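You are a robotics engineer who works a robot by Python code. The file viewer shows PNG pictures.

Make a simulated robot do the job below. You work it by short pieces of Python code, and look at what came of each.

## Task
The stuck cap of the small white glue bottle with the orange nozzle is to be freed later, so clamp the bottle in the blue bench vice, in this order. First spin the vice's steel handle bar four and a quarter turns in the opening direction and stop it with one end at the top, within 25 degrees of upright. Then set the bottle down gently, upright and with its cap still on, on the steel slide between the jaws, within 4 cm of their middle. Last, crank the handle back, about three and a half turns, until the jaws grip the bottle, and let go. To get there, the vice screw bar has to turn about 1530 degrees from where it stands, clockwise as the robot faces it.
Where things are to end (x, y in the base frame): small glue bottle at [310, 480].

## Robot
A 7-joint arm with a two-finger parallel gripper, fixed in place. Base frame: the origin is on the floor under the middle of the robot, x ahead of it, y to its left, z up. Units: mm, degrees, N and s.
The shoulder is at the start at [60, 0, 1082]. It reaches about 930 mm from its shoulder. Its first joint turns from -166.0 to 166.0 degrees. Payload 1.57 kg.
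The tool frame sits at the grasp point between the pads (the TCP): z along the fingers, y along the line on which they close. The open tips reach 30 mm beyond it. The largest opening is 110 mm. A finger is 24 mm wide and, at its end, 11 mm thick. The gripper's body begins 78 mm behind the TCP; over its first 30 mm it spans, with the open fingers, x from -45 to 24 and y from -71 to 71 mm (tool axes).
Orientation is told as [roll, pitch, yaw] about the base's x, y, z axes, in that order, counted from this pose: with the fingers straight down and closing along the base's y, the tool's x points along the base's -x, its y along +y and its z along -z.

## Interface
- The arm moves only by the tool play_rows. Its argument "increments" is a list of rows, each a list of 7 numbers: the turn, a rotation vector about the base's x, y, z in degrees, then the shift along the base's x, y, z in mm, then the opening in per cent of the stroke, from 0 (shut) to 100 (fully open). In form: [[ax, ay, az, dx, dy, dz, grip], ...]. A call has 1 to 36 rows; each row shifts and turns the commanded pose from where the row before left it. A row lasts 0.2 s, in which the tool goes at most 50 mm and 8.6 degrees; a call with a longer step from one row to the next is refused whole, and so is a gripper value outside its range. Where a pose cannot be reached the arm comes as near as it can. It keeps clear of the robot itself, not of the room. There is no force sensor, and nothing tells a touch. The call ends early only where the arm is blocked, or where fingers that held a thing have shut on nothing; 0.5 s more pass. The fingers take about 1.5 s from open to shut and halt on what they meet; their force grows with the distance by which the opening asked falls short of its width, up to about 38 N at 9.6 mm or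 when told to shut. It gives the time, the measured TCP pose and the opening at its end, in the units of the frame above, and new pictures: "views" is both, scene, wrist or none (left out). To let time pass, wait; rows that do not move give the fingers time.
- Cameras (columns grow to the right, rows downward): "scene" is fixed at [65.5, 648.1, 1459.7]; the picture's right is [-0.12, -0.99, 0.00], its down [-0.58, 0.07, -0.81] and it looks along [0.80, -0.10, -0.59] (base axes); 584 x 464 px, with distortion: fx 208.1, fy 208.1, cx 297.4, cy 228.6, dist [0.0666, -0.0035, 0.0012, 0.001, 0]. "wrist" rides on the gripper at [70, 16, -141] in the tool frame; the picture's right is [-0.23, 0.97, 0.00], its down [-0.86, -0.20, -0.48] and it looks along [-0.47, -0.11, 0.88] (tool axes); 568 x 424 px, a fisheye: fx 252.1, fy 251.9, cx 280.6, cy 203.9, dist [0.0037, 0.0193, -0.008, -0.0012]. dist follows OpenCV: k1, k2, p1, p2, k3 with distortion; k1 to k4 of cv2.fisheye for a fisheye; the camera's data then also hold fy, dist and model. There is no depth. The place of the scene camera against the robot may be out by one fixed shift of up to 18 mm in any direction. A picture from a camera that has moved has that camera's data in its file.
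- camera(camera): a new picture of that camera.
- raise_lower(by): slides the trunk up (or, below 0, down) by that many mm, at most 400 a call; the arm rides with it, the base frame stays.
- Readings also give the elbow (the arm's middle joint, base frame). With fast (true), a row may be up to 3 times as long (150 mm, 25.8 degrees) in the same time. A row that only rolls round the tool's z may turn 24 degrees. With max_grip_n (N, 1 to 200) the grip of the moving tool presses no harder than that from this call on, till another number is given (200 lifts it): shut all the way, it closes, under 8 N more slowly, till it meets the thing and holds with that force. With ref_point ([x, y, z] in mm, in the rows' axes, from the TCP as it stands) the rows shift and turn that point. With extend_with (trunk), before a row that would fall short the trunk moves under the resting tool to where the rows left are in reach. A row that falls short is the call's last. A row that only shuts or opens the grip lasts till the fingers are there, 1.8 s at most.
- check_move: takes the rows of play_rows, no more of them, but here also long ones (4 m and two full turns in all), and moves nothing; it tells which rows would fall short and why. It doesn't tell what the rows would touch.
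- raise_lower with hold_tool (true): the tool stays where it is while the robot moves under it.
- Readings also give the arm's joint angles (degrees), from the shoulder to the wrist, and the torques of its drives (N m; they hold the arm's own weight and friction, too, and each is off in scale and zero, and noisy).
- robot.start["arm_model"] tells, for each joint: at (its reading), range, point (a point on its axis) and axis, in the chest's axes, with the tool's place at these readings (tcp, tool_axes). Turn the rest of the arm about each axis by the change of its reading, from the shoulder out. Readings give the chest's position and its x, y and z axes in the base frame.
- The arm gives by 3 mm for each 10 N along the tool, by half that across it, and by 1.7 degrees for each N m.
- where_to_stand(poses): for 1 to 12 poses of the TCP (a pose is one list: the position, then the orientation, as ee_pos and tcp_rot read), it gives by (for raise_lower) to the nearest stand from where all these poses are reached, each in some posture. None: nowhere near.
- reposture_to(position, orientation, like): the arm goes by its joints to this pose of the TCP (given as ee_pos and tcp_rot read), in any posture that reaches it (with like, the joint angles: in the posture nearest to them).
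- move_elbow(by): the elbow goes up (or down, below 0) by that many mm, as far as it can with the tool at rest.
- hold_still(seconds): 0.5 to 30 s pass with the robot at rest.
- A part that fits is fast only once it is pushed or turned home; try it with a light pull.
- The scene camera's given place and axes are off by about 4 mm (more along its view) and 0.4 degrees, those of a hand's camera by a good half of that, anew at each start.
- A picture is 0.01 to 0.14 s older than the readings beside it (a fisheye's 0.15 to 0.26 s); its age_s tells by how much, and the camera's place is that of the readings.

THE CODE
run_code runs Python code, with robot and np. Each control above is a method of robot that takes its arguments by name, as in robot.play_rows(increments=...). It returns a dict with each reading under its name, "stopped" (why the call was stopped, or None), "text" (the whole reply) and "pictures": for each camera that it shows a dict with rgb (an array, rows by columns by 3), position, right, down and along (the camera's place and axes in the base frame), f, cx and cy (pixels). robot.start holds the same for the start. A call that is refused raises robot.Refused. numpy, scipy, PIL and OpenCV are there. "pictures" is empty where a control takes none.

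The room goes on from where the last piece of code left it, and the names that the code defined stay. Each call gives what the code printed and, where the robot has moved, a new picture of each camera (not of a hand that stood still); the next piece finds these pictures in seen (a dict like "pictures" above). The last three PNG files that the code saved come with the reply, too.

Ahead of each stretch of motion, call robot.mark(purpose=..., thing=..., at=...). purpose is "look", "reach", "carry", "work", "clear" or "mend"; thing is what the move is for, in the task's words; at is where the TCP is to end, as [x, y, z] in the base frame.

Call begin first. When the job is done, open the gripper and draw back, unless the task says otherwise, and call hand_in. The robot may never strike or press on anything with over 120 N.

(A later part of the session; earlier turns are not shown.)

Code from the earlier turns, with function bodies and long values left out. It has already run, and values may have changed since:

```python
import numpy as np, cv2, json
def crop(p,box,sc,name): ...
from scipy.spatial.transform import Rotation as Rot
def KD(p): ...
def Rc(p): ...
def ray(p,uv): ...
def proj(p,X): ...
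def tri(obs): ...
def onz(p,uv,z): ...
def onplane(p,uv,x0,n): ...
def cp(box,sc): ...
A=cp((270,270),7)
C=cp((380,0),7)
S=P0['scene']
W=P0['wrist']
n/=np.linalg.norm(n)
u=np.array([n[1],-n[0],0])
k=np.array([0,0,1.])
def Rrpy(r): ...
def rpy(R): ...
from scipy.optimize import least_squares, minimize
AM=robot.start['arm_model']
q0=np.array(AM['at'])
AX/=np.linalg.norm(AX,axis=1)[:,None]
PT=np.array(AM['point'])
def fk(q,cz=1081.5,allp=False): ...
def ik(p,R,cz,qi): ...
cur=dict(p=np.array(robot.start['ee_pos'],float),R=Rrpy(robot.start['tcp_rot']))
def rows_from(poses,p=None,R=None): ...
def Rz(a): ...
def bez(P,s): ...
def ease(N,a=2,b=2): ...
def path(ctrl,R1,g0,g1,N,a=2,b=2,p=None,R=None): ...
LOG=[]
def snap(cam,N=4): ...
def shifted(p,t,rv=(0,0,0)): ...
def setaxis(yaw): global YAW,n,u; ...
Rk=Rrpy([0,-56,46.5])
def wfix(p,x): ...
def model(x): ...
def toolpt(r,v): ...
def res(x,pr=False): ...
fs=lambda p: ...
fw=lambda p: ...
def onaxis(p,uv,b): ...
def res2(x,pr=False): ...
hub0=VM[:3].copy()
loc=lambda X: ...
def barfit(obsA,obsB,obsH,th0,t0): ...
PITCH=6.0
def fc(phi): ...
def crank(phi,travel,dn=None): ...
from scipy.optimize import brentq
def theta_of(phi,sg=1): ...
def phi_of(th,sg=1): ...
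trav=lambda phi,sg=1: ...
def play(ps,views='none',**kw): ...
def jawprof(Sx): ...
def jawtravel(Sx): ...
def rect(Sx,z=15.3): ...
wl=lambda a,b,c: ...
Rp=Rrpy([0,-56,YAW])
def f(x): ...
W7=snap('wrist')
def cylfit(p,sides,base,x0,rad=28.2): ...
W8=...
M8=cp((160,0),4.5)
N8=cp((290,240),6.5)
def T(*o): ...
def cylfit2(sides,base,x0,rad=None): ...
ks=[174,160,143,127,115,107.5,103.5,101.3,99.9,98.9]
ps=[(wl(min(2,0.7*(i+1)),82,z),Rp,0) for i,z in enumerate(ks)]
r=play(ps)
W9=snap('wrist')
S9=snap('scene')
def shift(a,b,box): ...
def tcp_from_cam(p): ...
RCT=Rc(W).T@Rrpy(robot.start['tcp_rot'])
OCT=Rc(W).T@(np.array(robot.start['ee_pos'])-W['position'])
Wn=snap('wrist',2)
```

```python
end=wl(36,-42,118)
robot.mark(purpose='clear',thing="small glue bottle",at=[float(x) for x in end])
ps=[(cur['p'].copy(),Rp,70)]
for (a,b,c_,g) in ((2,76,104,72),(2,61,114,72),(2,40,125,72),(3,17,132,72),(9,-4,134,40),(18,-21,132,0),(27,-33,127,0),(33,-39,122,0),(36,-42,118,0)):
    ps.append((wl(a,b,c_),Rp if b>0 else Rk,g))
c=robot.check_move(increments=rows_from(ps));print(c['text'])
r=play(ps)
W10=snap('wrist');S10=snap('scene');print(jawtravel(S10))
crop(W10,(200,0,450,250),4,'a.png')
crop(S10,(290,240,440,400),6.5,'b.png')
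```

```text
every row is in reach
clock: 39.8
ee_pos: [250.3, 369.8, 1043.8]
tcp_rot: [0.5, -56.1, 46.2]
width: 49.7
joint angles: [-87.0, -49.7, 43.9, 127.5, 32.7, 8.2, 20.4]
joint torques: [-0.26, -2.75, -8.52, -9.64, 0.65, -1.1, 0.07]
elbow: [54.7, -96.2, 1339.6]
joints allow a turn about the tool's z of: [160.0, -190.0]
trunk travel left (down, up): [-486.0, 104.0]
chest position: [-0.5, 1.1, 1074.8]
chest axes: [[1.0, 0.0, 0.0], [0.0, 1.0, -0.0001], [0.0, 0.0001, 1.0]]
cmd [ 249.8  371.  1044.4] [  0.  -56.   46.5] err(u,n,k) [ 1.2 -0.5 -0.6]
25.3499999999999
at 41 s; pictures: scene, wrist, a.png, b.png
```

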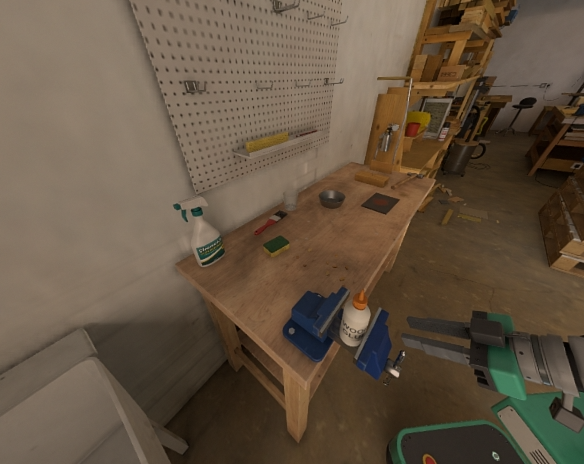

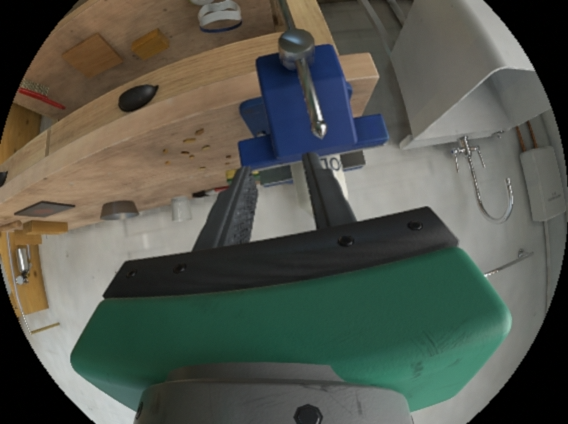

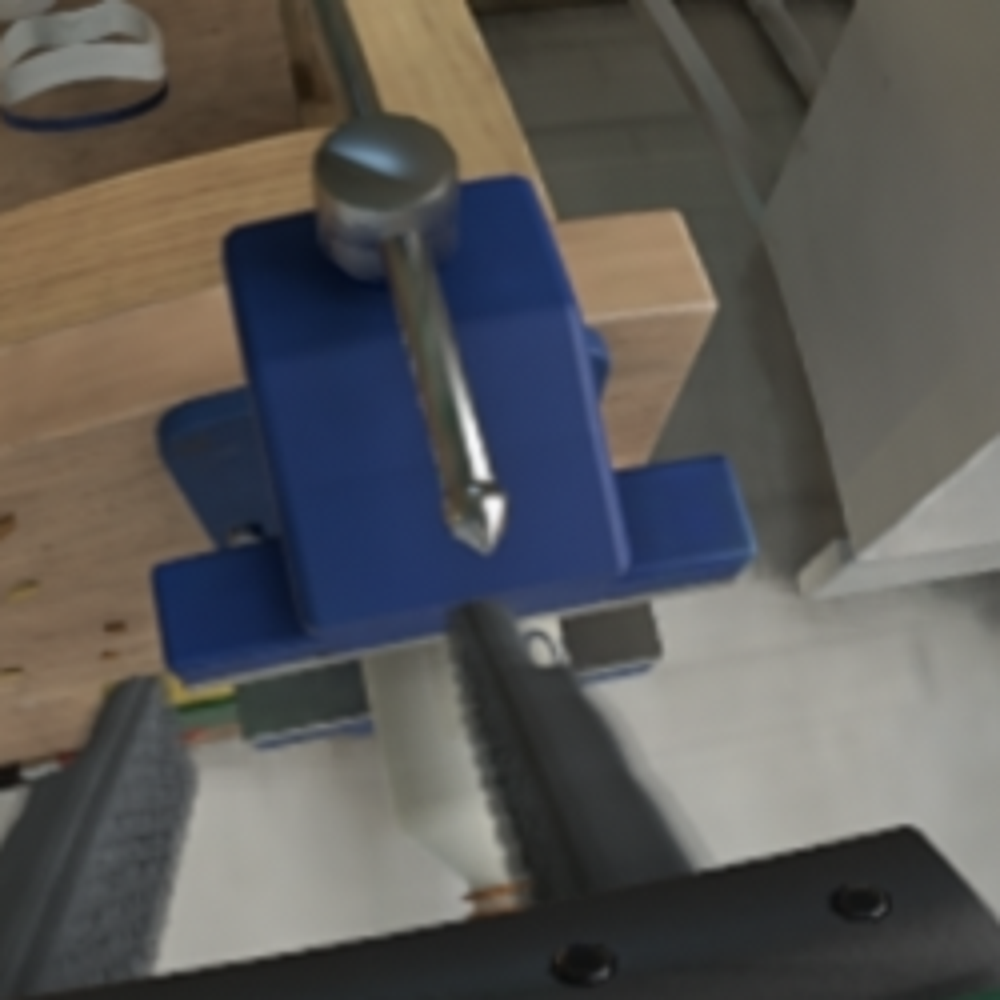

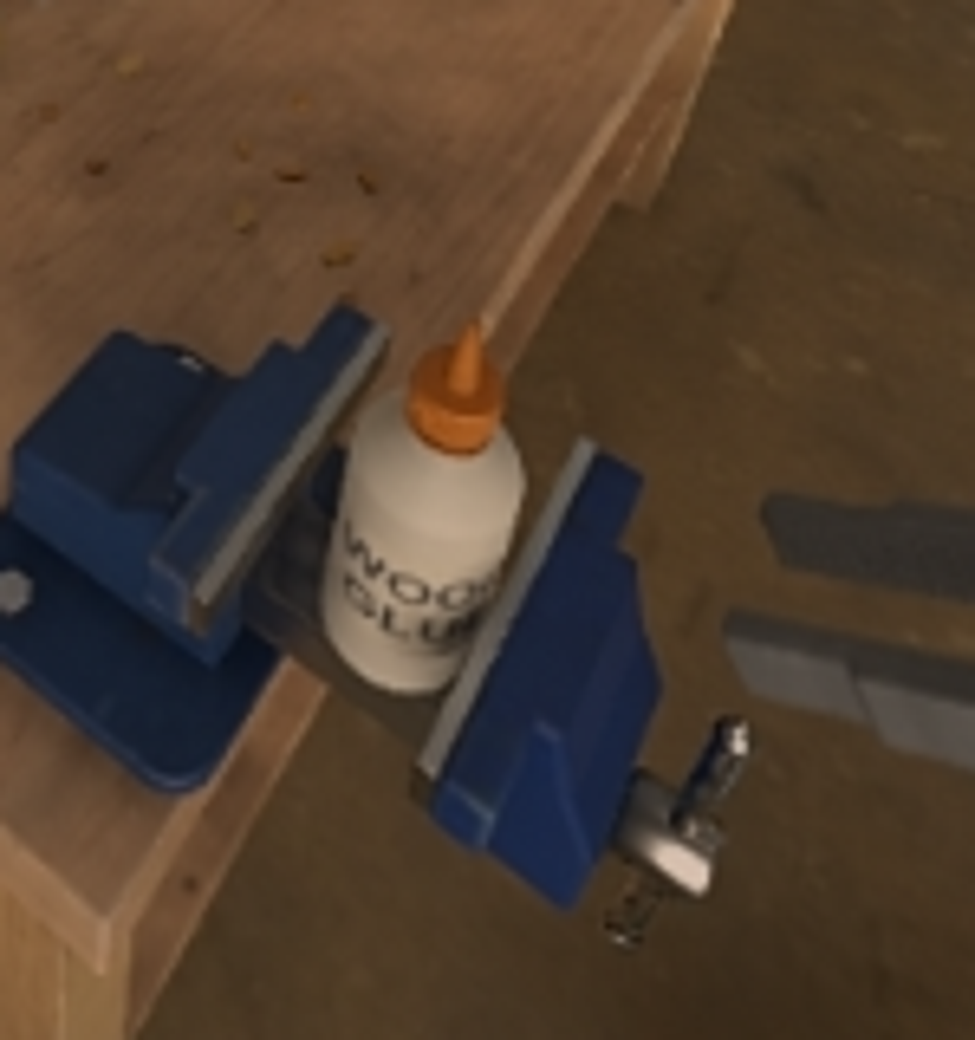

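```python
def ccw(phi,tmin=-5):
    t=np.clip((theta_of(phi,-1)+90)/360*PITCH,tmin,25.5)-0.3
    return crank(phi,t,13.5+1.7*np.sin(np.radians(phi)))
def theta_of(phi,sg=1):
    c=fc(phi)
    def f(th):
        a=np.radians(th);t=sg*np.array([np.cos(a),-np.sin(a)])
        return c@t+11*abs(t[0])+14.5*abs(t[1])+4.7*np.hypot(t[0],t[1]/0.83)
    return brentq(f,phi-5*sg,phi+50*sg)
f0=1440+30;f1=phi_of(1440-450,-1)
ps=[(cur['p'].copy(),Rk,0)]+path([wl(40,-40,70),ccw(f0)],Rk,0,0,4,1,1)
robot.mark(purpose='reach',thing="vice's steel handle bar",at=[float(x) for x in ps[-1][0]])
r=play(ps,max_grip_n=200)
if r['width']<2 and not r['stopped']:
    f1=phi_of(1440-540,-1)
    ps=[(ccw(f),Rk,0) for f in f0+(f1-f0)*ease(33,4,2)]
    c=robot.check_move(increments=rows_from(ps));print(c['text'])
    if 'every row' in c['text']:
        robot.mark(purpose='work',thing="vice's steel handle bar",at=[float(x) for x in ps[-1][0]])
        r=play(ps)
W11=snap('wrist');S11=snap('scene');print(jawtravel(S11))
crop(S11,(290,240,440,400),6.5,'b.png')
```

```text
clock: 42.1
ee_pos: [246.2, 378.3, 991.7]
tcp_rot: [0.4, -56.1, 46.2]
width: 0.0
joint angles: [-88.9, -44.9, 50.3, 126.6, 33.9, 0.3, 27.0]
joint torques: [-0.53, -3.26, -8.71, -8.59, 0.95, -0.94, 0.0]
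elbow: [59.7, -58.2, 1338.4]
joints allow a turn about the tool's z of: [150.0, -200.0]
trunk travel left (down, up): [-486.0, 104.0]
chest position: [-0.5, 1.0, 1074.8]
chest axes: [[1.0, 0.0, 0.0], [0.0, 1.0, 0.0], [0.0, 0.0, 1.0]]
cmd [246.4 377.8 992.7] [  0.  -56.   46.5] err(u,n,k) [-0.5  0.2 -1. ]
every row is in reach
clock: 49.1
ee_pos: [221.1, 417.1, 882.9]
tcp_rot: [0.4, -56.2, 46.3]
width: 0.0
joint angles: [-95.6, -21.3, 62.8, 111.5, 40.0, -13.6, 44.0]
joint torques: [0.41, -8.07, -9.5, -4.88, 1.25, -0.32, 0.0]
elbow: [52.6, 72.1, 1315.0]
joints allow a turn about the tool's z of: [130.0, -220.0]
trunk travel left (down, up): [-486.0, 104.0]
chest position: [-0.6, 1.1, 1078.2]
chest axes: [[1.0, 0.0003, 0.0001], [-0.0003, 1.0, -0.0001], [-0.0001, 0.0001, 1.0]]
cmd [222.2 416.3 884. ] [  0.  -56.   46.5] err(u,n,k) [-1.4 -0.2 -1.1]
16.39999999999993
at 49 s; pictures: scene, wrist, b.png
```

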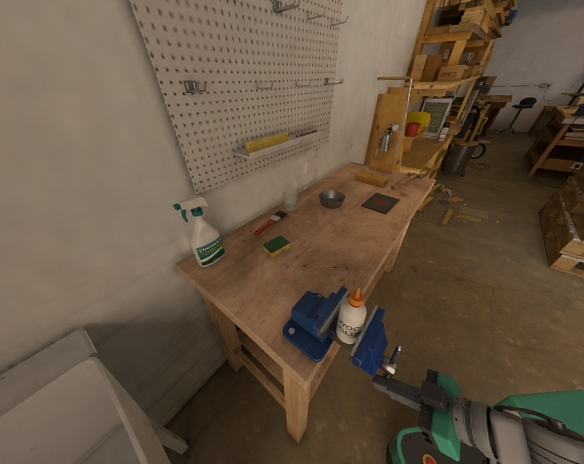

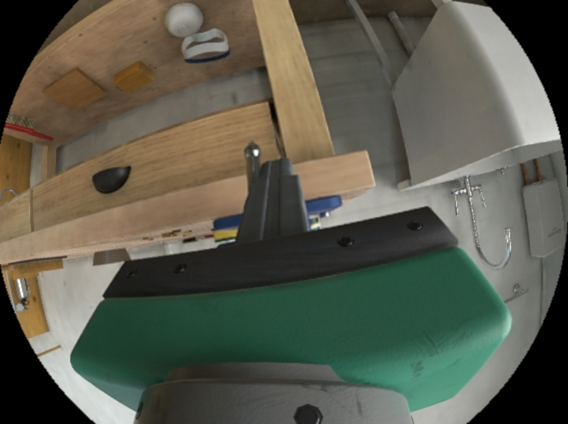

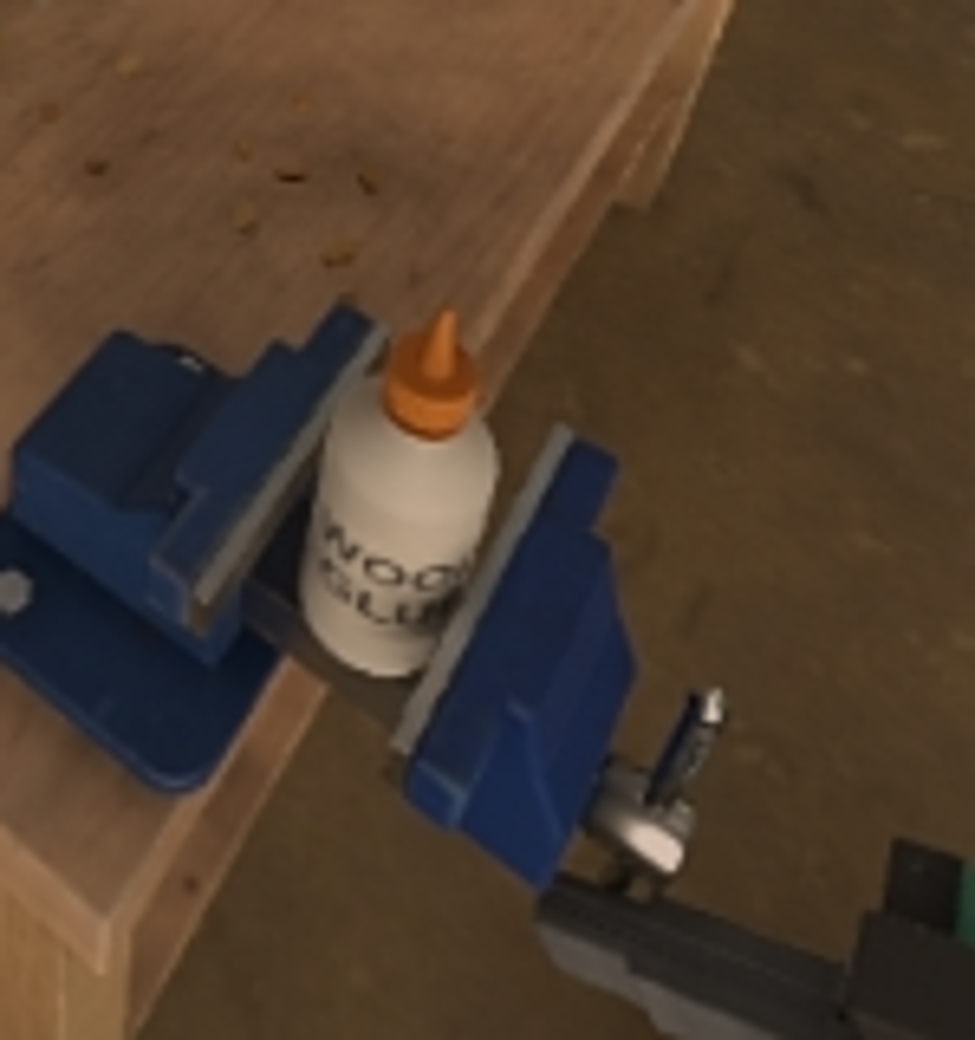

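```python
def go(th0,th1,N,a=2,b=3):
    f0=phi_of(th0,-1);f1=phi_of(th1,-1)
    ps=[(ccw(f),Rk,0) for f in f0+(f1-f0)*ease(N,a,b)]
    c=robot.check_move(increments=rows_from(ps));assert 'every row' in c['text'],c['text']
    robot.mark(purpose='work',thing="vice's steel handle bar",at=[float(x) for x in ps[-1][0]])
    return play(ps)
def cappos(Sx):
    im=Sx['rgb'][275:320,335:380].astype(float);w=np.clip((im[...,0]-im[...,2])/(im.sum(2)+1)-0.33,0,0.1)*(im[...,0]>90)
    yy,xx=np.mgrid[275:320,335:380];uv=((w*xx).sum()/w.sum(),(w*yy).sum()/w.sum())
    return loc(onz(fs(S),uv,hub0[2]+153))
r=go(900,270,36)
W12=snap('wrist');S12=snap('scene');print(jawtravel(S12))
for x in (S9,S10,S11,S12):print(cappos(x))
crop(S12,(290,260,420,400),7.5,'b.png')
```

```text
clock: 56.6
ee_pos: [203.2, 453.8, 954.1]
tcp_rot: [0.4, -56.2, 46.2]
width: 0.0
joint angles: [-98.7, -19.6, 49.2, 112.4, 41.1, -3.4, 38.8]
joint torques: [-0.47, -8.78, -9.4, -6.1, 0.57, -0.49, -0.01]
elbow: [50.6, 56.8, 1346.6]
joints allow a turn about the tool's z of: [140.0, -210.0]
trunk travel left (down, up): [-486.0, 104.0]
chest position: [0.2, 0.4, 1077.9]
chest axes: [[1.0, 0.0003, -0.0001], [-0.0003, 1.0, -0.0002], [0.0001, 0.0002, 1.0]]
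cmd [202.3 452.4 954.6] [  0.  -56.   46.5] err(u,n,k) [-0.4  1.6 -0.5]
5.899999999999968
[  0.4  80.4 153. ]
[  0.9  80.7 153. ]
[  0.6  89.6 153. ]
[  0.5  96.7 153. ]
at 57 s; pictures: scene, wrist, b.png
```

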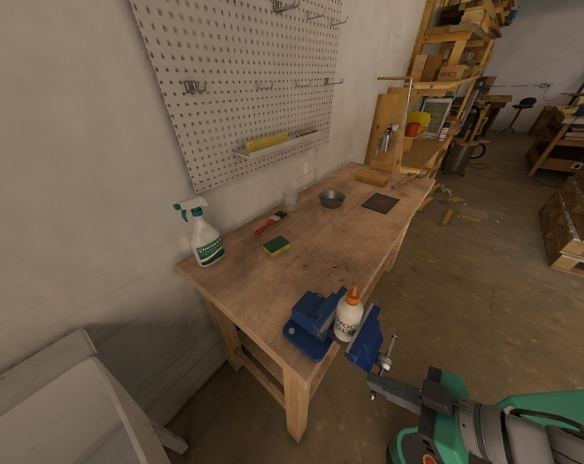

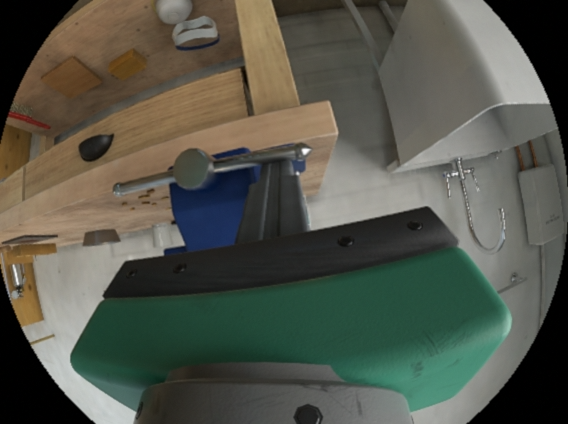

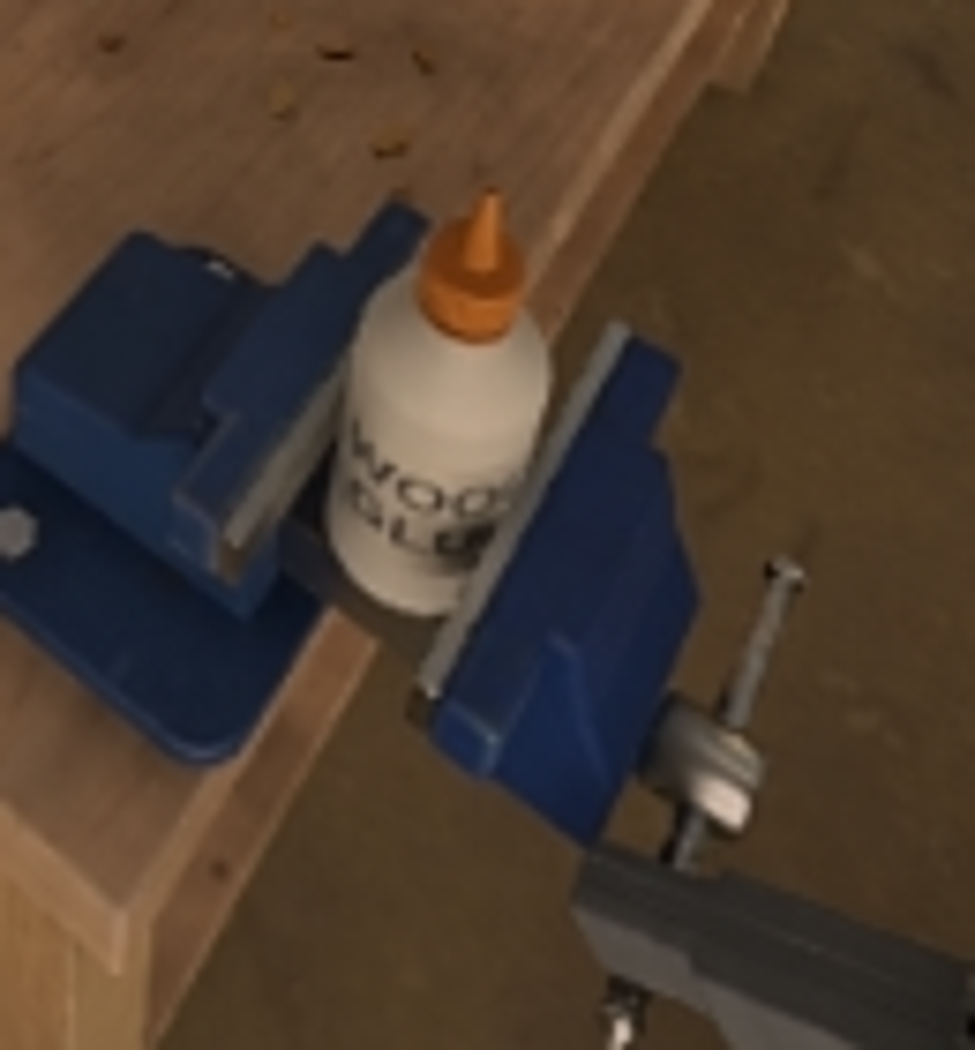

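```python
def chain(q):
    R=np.eye(3);t=np.zeros(3);P=[];Ax=[]
    for i in range(7):
        P.append(R@PT[i]+t);Ax.append(R@AX[i])
        Ri=Rot.from_rotvec(AX[i]*np.radians(q[i]-q0[i])).as_matrix();t=t+R@(PT[i]-Ri@PT[i]);R=R@Ri
    return np.array(P)/1e3,np.array(Ax),(R@np.array(AM['tcp'])+t)/1e3
def greg(q):
    P,Ax,tc=chain(q);M=np.zeros((7,5))
    for c,(pt,last) in enumerate(((P[2],1),(P[3],2),(P[4],3),(P[5],4),(tc,6))):
        for j in range(last+1):M[j,c]=Ax[j]@np.cross(pt-P[j],9.81*k)
    return np.c_[M,np.eye(7)]
free=[robot.start]+[q for q in LOG if q['clock'] in (2.3,4.0,27.6,39.8,42.1)]
wt=1/np.array([.4,.8,.6,.4,.15,.12,.1])
Am=np.vstack([greg(q['joint angles'])*wt[:,None] for q in free]+[np.c_[np.zeros((7,5)),np.diag(wt)]]);bm=np.concatenate([np.array(q['joint torques'])*wt for q in free]+[np.zeros(7)])
gm=np.linalg.lstsq(Am,bm,rcond=None)[0]
def force(r):
    q=r['joint angles'];P,Ax,tc=chain(q);Jt=np.array([np.cross(Ax[j],tc-P[j]) for j in range(7)])
    return np.array([u,n,k])@np.linalg.lstsq(Jt*wt[:,None],(np.array(r['joint torques'])-greg(q)@gm)*wt,rcond=None)[0]
for q in LOG:print(q['clock'],force(q))
N12=cp((290,260),7.5)
print(shift(S10,S11,(345,330,357,345)),shift(S11,S12,(341,327,353,342)))
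for Sx,pts,fn in ((S10,((340,657),(375,686),(410,694),(440,688)),N8),(S11,((318,641),(352,669),(390,677),(416,672)),N8),(S12,((344,570),(382,604),(425,614),(445,611)),N12)):
    Pp=np.array([loc(onz(fs(S),fn(*a),hub0[2]+17))[:2] for a in pts])
    print(least_squares(lambda c:np.linalg.norm(Pp-c,axis=1)-28,[0,90]).x)
barfit([(fw(W12),(302,152)),(fs(S),N12(622,1015))],[(fw(W12),(119,189)),(fs(S),N12(785,574))],[(fw(W12),(191.5,167.5))],270,6)
```

```text
2.3 [ 0.1  0.3 -0.4]
4.0 [ 0.2 -1.2  0.6]
9.3 [-0.3  1.4 -0.9]
16.7 [-1.3  1.3  2.6]
24.3 [-1.5 -1.9 -0.2]
27.6 [-0.2 -0.4  0.4]
30.7 [-0.6 -1.3  0.7]
34.6 [-0.2 -0.2  2.6]
36.7 [-0.2 -0.5 -0.8]
39.8 [-0.2  0.5 -0. ]
42.1 [ 0.  -0.4  0.1]
49.1 [ 1.2 -1.3 -0.7]
56.6 [-0.4 -1.9 -1.6]
(-3.72, -2.67, 0.942) (-2.91, -1.97, 0.956)
[ 0.1 81.2]
[ 0.2 90.3]
[ 0.6 98.4]
angle,travel,du,dk [272.8   5.8   0.8  -1.1] res [-0.3 -0.1  0.1  0.4  0.6 -0.  -0.1  0.8 -0.3  0.4  0.2 -0.3]
at 57 s; pictures: none, as the robot has not moved
```

```python
def ftan(r,th):
    a=np.radians(th);Fv=force(r);return -Fv[0]*np.cos(a)+Fv[2]*np.sin(a)
def step(th0,th1,N=1):
    ps=[(ccw(phi_of(t,-1)),Rk,0) for t in np.linspace(th0,th1,N+1)[1:]]
    r=robot.play_rows(increments=rows_from(ps));LOG.append(r)
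    if r['stopped']: cur['p']=np.array(r['ee_pos']);cur['R']=Rrpy(r['tcp_rot'])
    else: cur['p']=np.array(ps[-1][0]);cur['R']=Rk
    print(th1,r['clock'],'F',force(r),'tan',round(ftan(r,th1),1),'err',np.array([u,n,k])@(np.array(r['ee_pos'])-cur['p']),r['stopped'])
    return r
th=270
robot.mark(purpose='work',thing="vice's steel handle bar",at=[float(x) for x in ccw(phi_of(160,-1))])
while th>90:
    r=step(th,th-10);th-=10
    if r['stopped'] or ftan(r,th)>4.5:break
W13=snap('wrist');S13=snap('scene');print(jawtravel(S13),cappos(S13),shift(S12,S13,(338,325,350,340)))
crop(S13,(290,260,420,400),7.5,'b.png')
```

```text
260 57.3 F [ 0.5 -2.6 -1.1] tan 1.1 err [-0.7  0.   0.4] None
250 57.8 F [-1.  -2.3 -0.5] tan 0.2 err [-0.4 -0.4 -0.6] None
240 58.3 F [-0.7  0.6 -3.3] tan 2.5 err [-0.4 -0.2 -0.1] None
230 58.9 F [-0.8  0.9 -2.7] tan 1.6 err [-2.5  0.2  1.6] None
220 59.5 F [-0.4  0.9 -5.4] tan 3.2 err [-2.3 -0.4  1.7] None
210 60.2 F [ 2.  -2.  -7.7] tan 5.6 err [-3.1 -0.1  3.5] None
5.099999999999971 [  0.4  96.9 153. ] (-0.15, -0.09, 0.989)
at 60 s; pictures: scene, wrist, b.png
```

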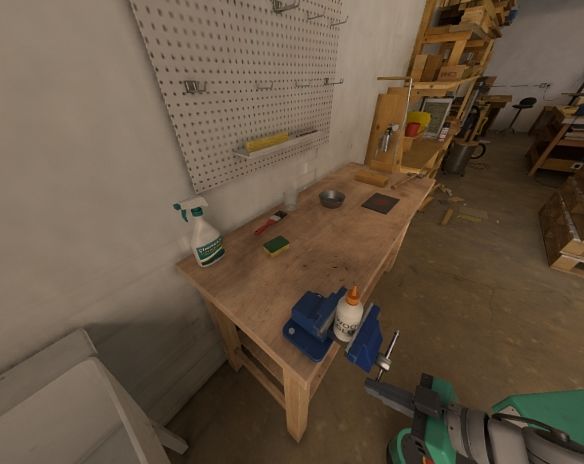

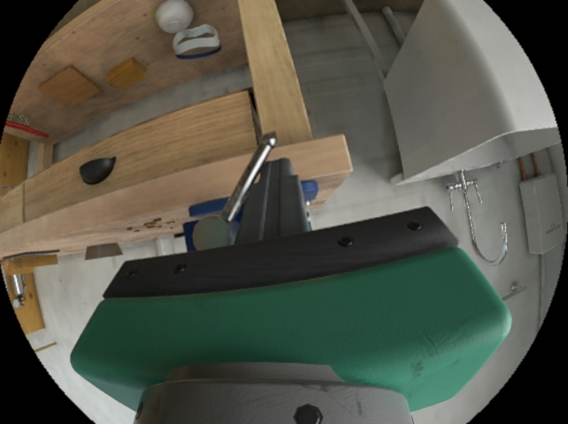

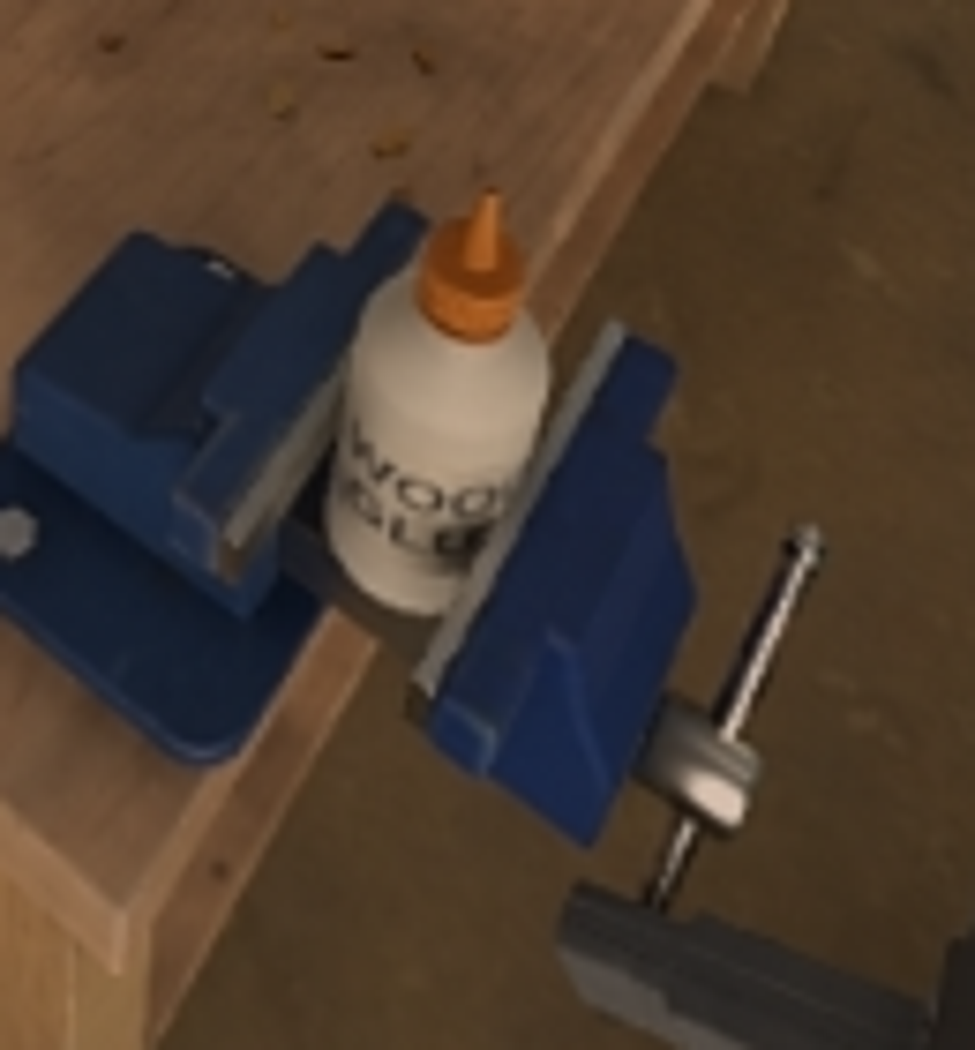

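```python
barfit([(fw(W13),(269.5,140.5))],[(fs(S),N12(803,548))],[],215,5)
robot.mark(purpose='work',thing="vice's steel handle bar",at=[float(x) for x in ccw(phi_of(190,-1))])
while th>180:
    r=step(th,th-6);th-=6
    if r['stopped'] or ftan(r,th)>9:break
W14=snap('wrist');S14=snap('scene');print(jawtravel(S14),cappos(S14),shift(S13,S14,(338,325,350,340)))
crop(S14,(290,260,420,400),7.5,'b.png')
crop(W14,(170,110,340,260),6,'a.png')
```

```text
angle,travel,du,dk [218.6   4.2  -0.7   0.1] res [ 0.  -0.   0.1 -0.2 -0.2  0. ]
204 60.7 F [  8.    1.2 -13.4] tan 12.8 err [-5.4 -0.3  7.7] None
4.999999999999972 [  0.3  96.9 153. ] (-0.02, -0.01, 0.999)
at 61 s; pictures: scene, wrist, b.png, a.png
```

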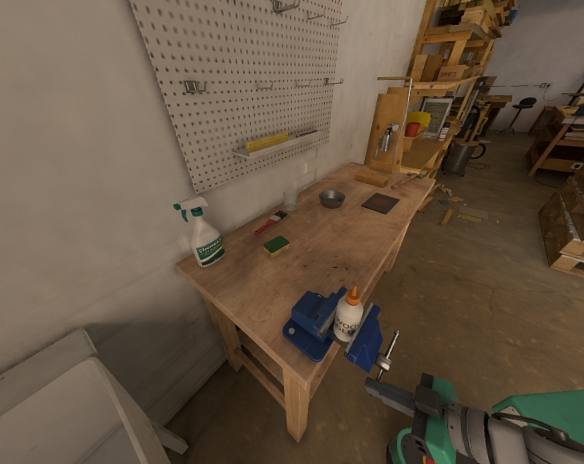

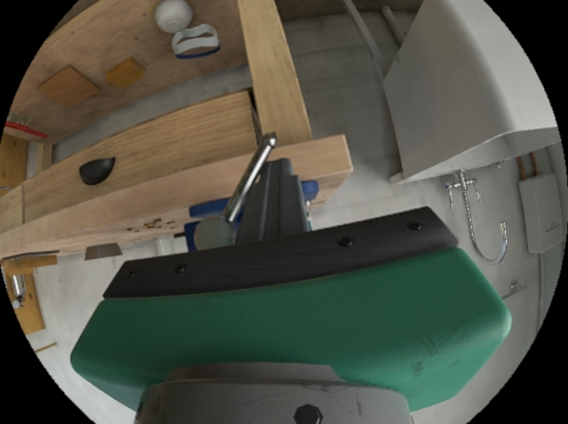

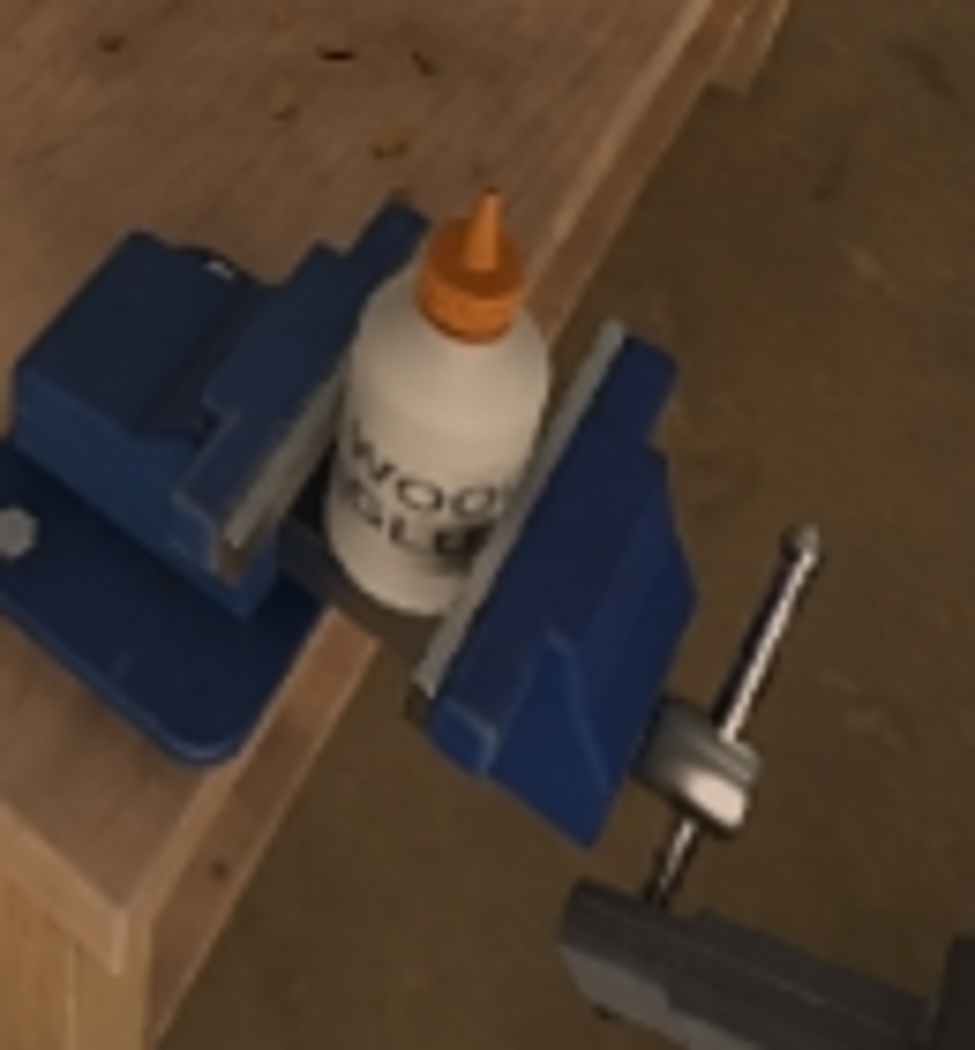

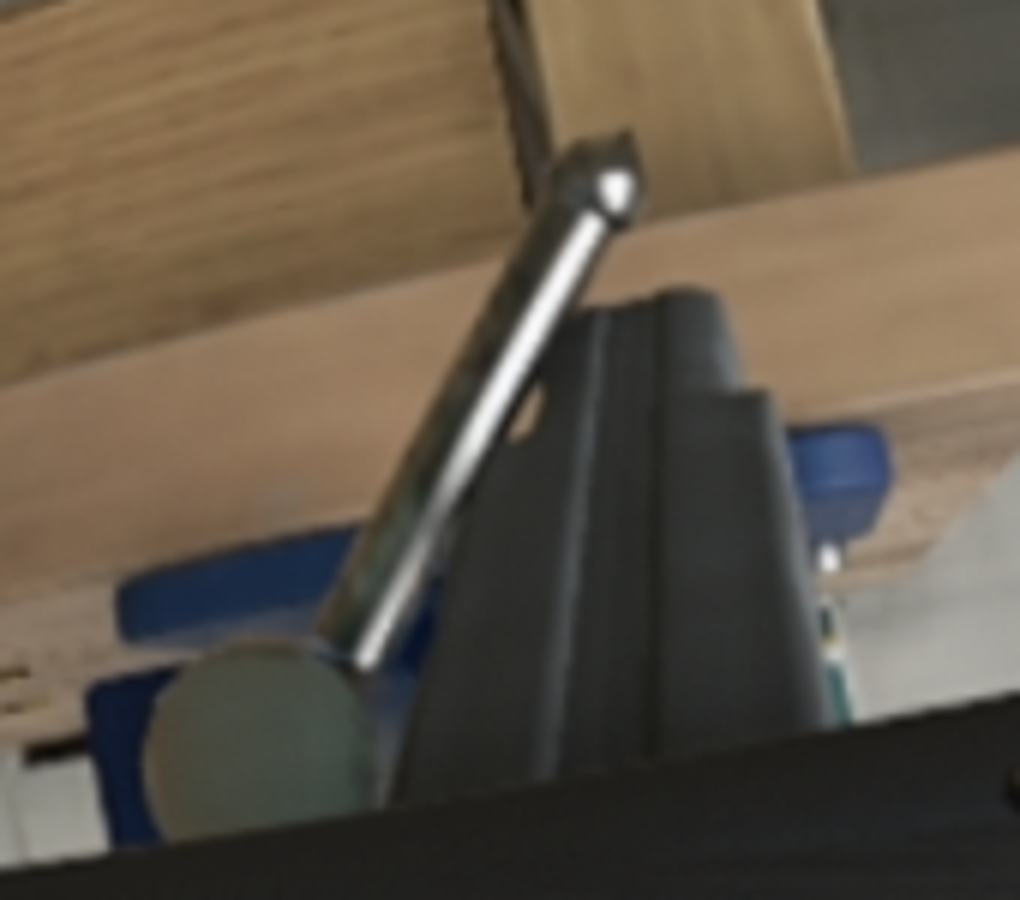

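```python
S14=snap('scene',12)
bx=dict(label=(339,318,355,335),cap=(345,285,361,306),movjaw=(366,303,382,330),fixjaw=(311,305,326,337),barend=(390,327,402,345))
for nm,b in bx.items(): print(nm,shift(S12,S13,b) if nm!='barend' else '',shift(S13,S14,b))
barfit([(fw(W14),cp((170,110),6)(598,180))],[(fs(S),N12(801,546))],[],215,5)
print('tip corners',[loc(toolpt(r,v))+[0,5,0] for v in ((-12,-11,30),(12,-11,30))])
print('movL',T((fw(W8),M8(840,48)),(fw(W9),M8(1058,520)),(fs(S),N8(420,766))))
print('nozzle',loc(onplane(fs(S),N12(491,192),wl(2,0,0),u)),'before',loc(onplane(fs(S),N8(476,322),wl(2,0,0),u)))
crop(S14,(312,280,385,362),13,'a.png')
```

```text
label (-0.18, -0.09, 0.994) (-0.02, -0.01, 1.0)
cap (-0.06, -0.07, 0.993) (-0.0, 0.02, 0.998)
movjaw (-0.36, -0.16, 0.988) (-0.02, -0.01, 0.999)
fixjaw (0.01, -0.01, 0.999) (-0.0, -0.02, 0.999)
barend  (-0.12, 0.27, 0.98)
angle,travel,du,dk [216.7   3.5   0.   -0.2] res [-0.   0.  -0.   0.   0.  -0.1]
tip corners [array([-34.4,  19.7, -27.7]), array([-34.2,   6.5, -47.8])]
movL (array([-71. ,  47.8,  78.7]), [1.2, 0.9, 0.4])
nozzle [  2.   97.4 188.3] before [  2.   80.8 189. ]
at 61 s; pictures: a.png
```

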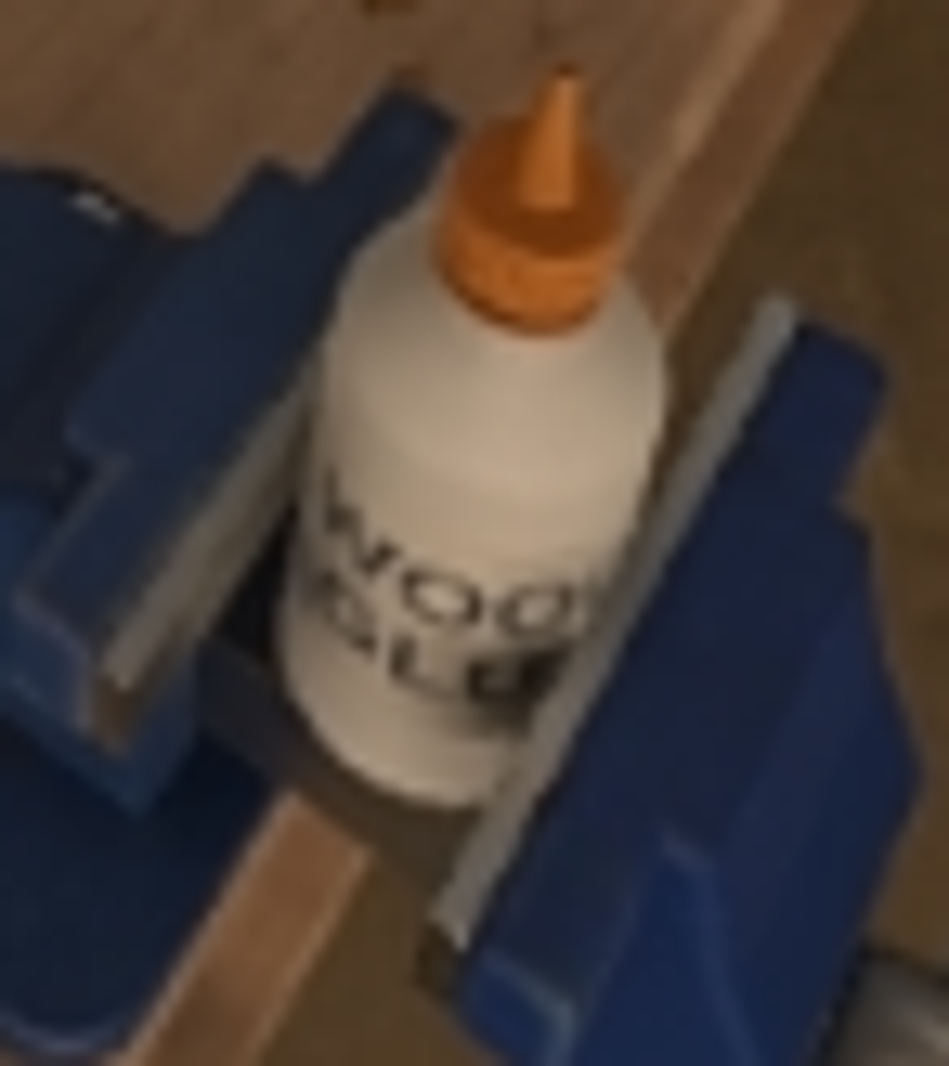

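```python
print(loc(cur['p']),loc(r['ee_pos']))
m=loc(r['ee_pos'])
ps=path([wl(m[0]-18,m[1]-8,m[2]+20),wl(-55,-75,30),wl(-25,-90,115)],Rrpy([0,-46,46.5]),0,0,11,3,2)
ps=[(p,R,100. if loc(p)[1]<-52 else 0.) for p,R,g in ps]
ps.append((ps[-1][0],ps[-1][1],100.))
for p,R,g in ps:print(loc(p),g)
c=robot.check_move(increments=rows_from(ps));print(c['text'])
if 'every row' in c['text']:
    robot.mark(purpose='clear',thing="vice's steel handle bar",at=[float(x) for x in ps[-1][0]])
    r=play(ps)
    W15=snap('wrist');S15=snap('scene',8);print(jawtravel(S15),cappos(S15),wl(*cappos(S15)))
    for nm,b in bx.items():
        try: print(nm,shift(S14,S15,b))
        except Exception as e: print(nm,'no match')
    crop(S15,(290,260,420,400),7.5,'b.png')
    crop(W15,(120,0,380,240),4,'a.png')
```

```text
[-39.1 -16.9 -28.9] [-44.5 -17.3 -21.2]
[-42.1 -18.3 -25.1] 0.0
[-46.9 -22.4 -17.4] 0.0
[-51.2 -30.5  -5.6] 0.0
[-52.9 -42.6  10.2] 0.0
[-51.4 -54.3  26.4] 100.0
[-47.9 -64.6  43.1] 100.0
[-43.2 -73.4  60.5] 100.0
[-37.6 -80.5  78.3] 100.0
[-31.5 -86.   96.5] 100.0
[-27.2 -88.8 108.8] 100.0
[-25. -90. 115.] 100.0
[-25. -90. 115.] 100.0
every row is in reach
clock: 63.6
ee_pos: [173.1, 379.2, 1042.9]
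tcp_rot: [-0.1, -46.1, 46.5]
width: 109.7
joint angles: [-103.5, -38.7, 34.3, 125.3, 41.1, 23.2, 27.9]
joint torques: [0.12, -3.51, -7.89, -9.49, 0.7, -0.92, 0.06]
elbow: [77.9, -69.7, 1360.7]
joints allow a turn about the tool's z of: [150.0, -200.0]
trunk travel left (down, up): [-486.0, 104.0]
chest position: [-0.0, 1.4, 1079.1]
chest axes: [[1.0, 0.0, 0.0], [0.0, 1.0, -0.0001], [0.0, 0.0001, 1.0]]
cmd [ 172.7  379.8 1041.4] [ -0.  -46.   46.5] err(u,n,k) [ 0.7 -0.1  1.5]
5.049999999999972 [  0.4  96.9 153. ] [ 322.2  494.8 1079.4]
label (-0.0, -0.02, 1.0)
cap (-0.03, 0.01, 0.997)
movjaw (-0.02, 0.02, 0.999)
fixjaw (-0.0, -0.03, 0.999)
barend (0.02, 0.01, 0.997)
at 64 s; pictures: scene, wrist, b.png, a.png
```

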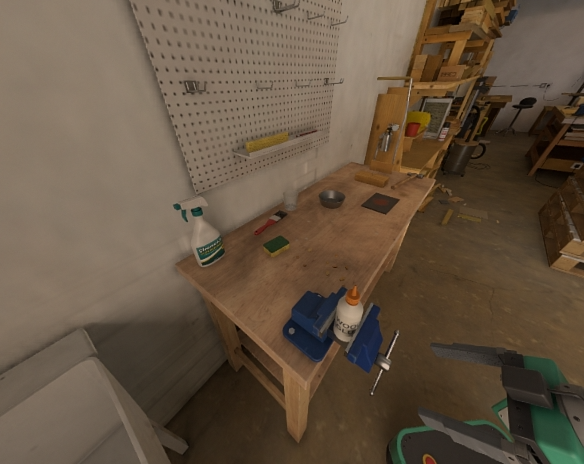

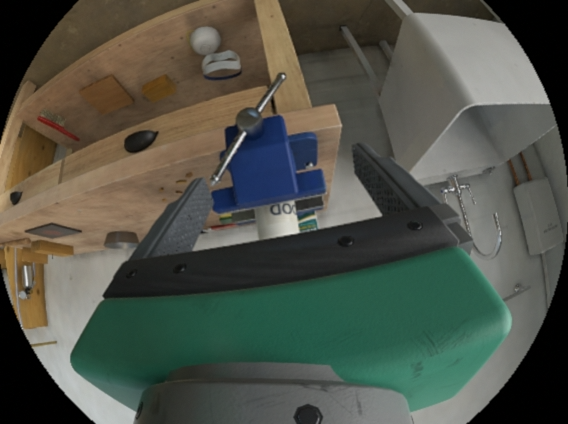

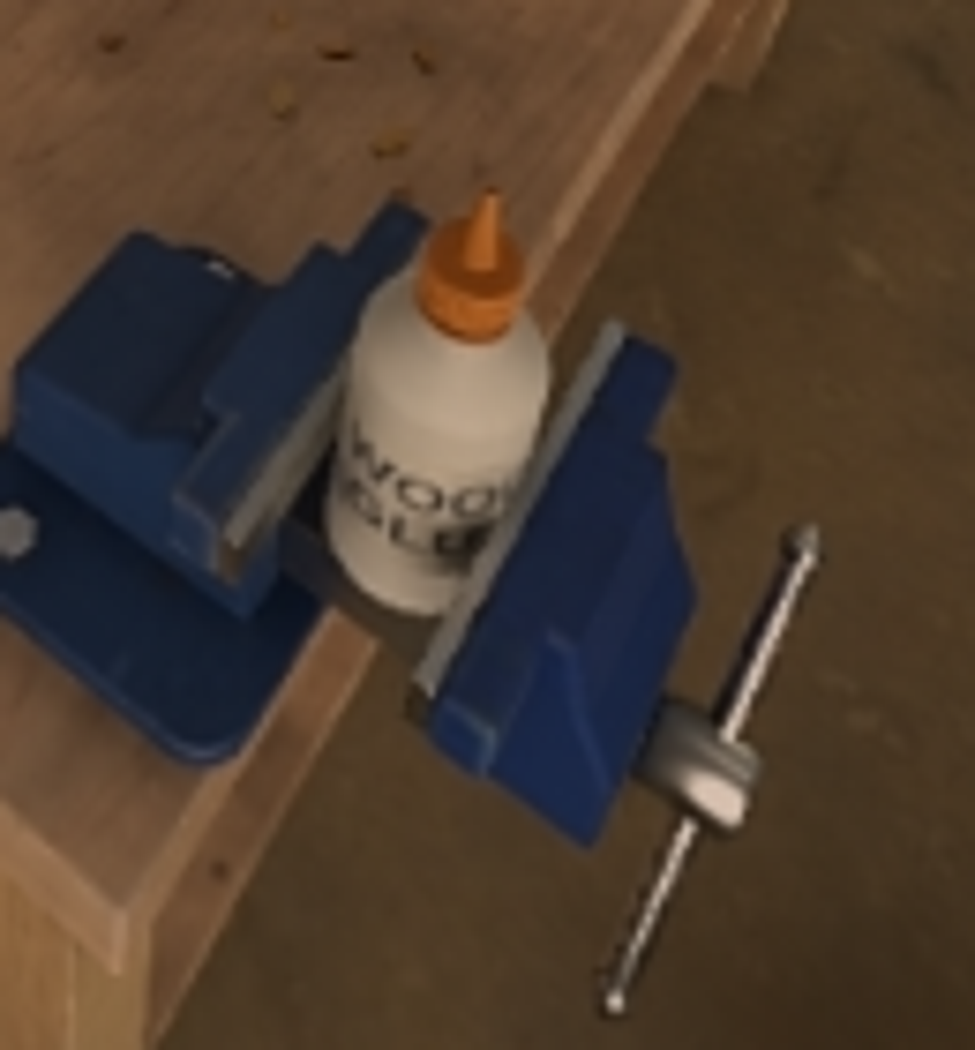

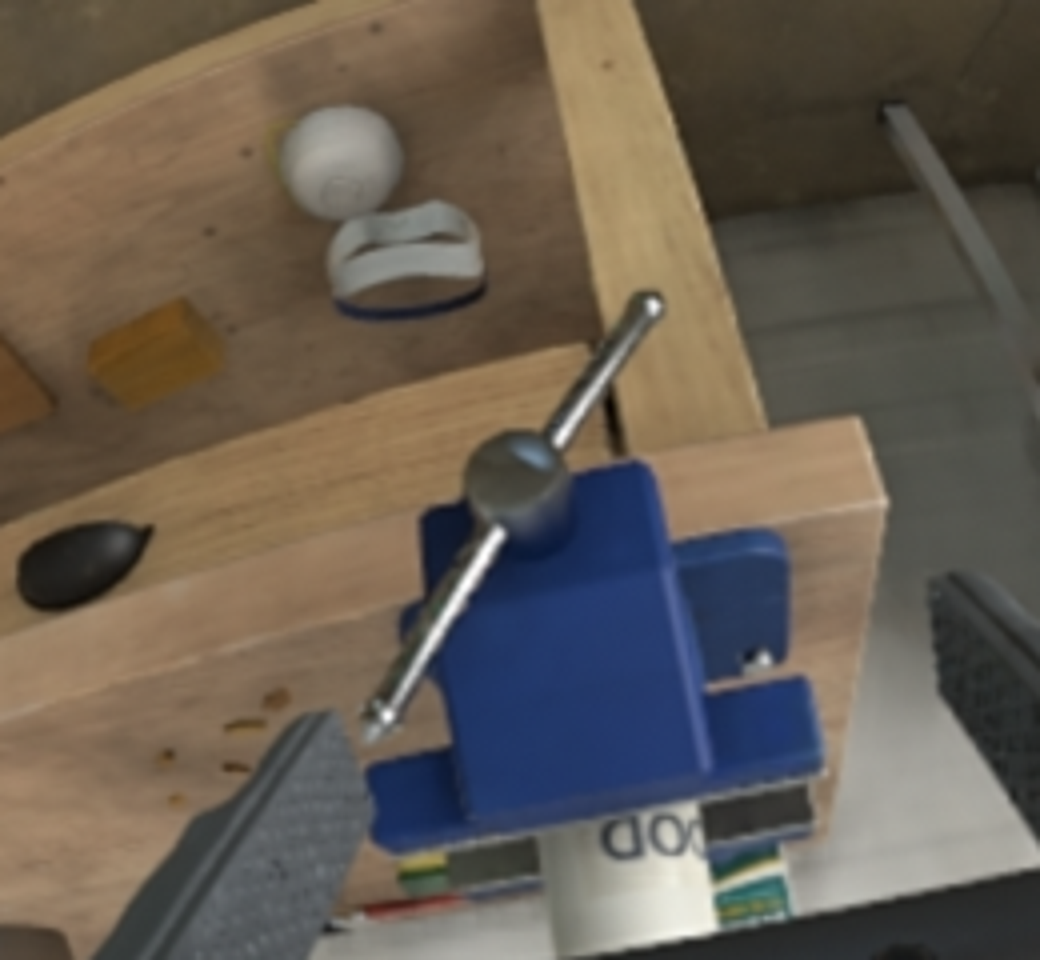

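Request:
hand_in()

```text
Handed in.
```

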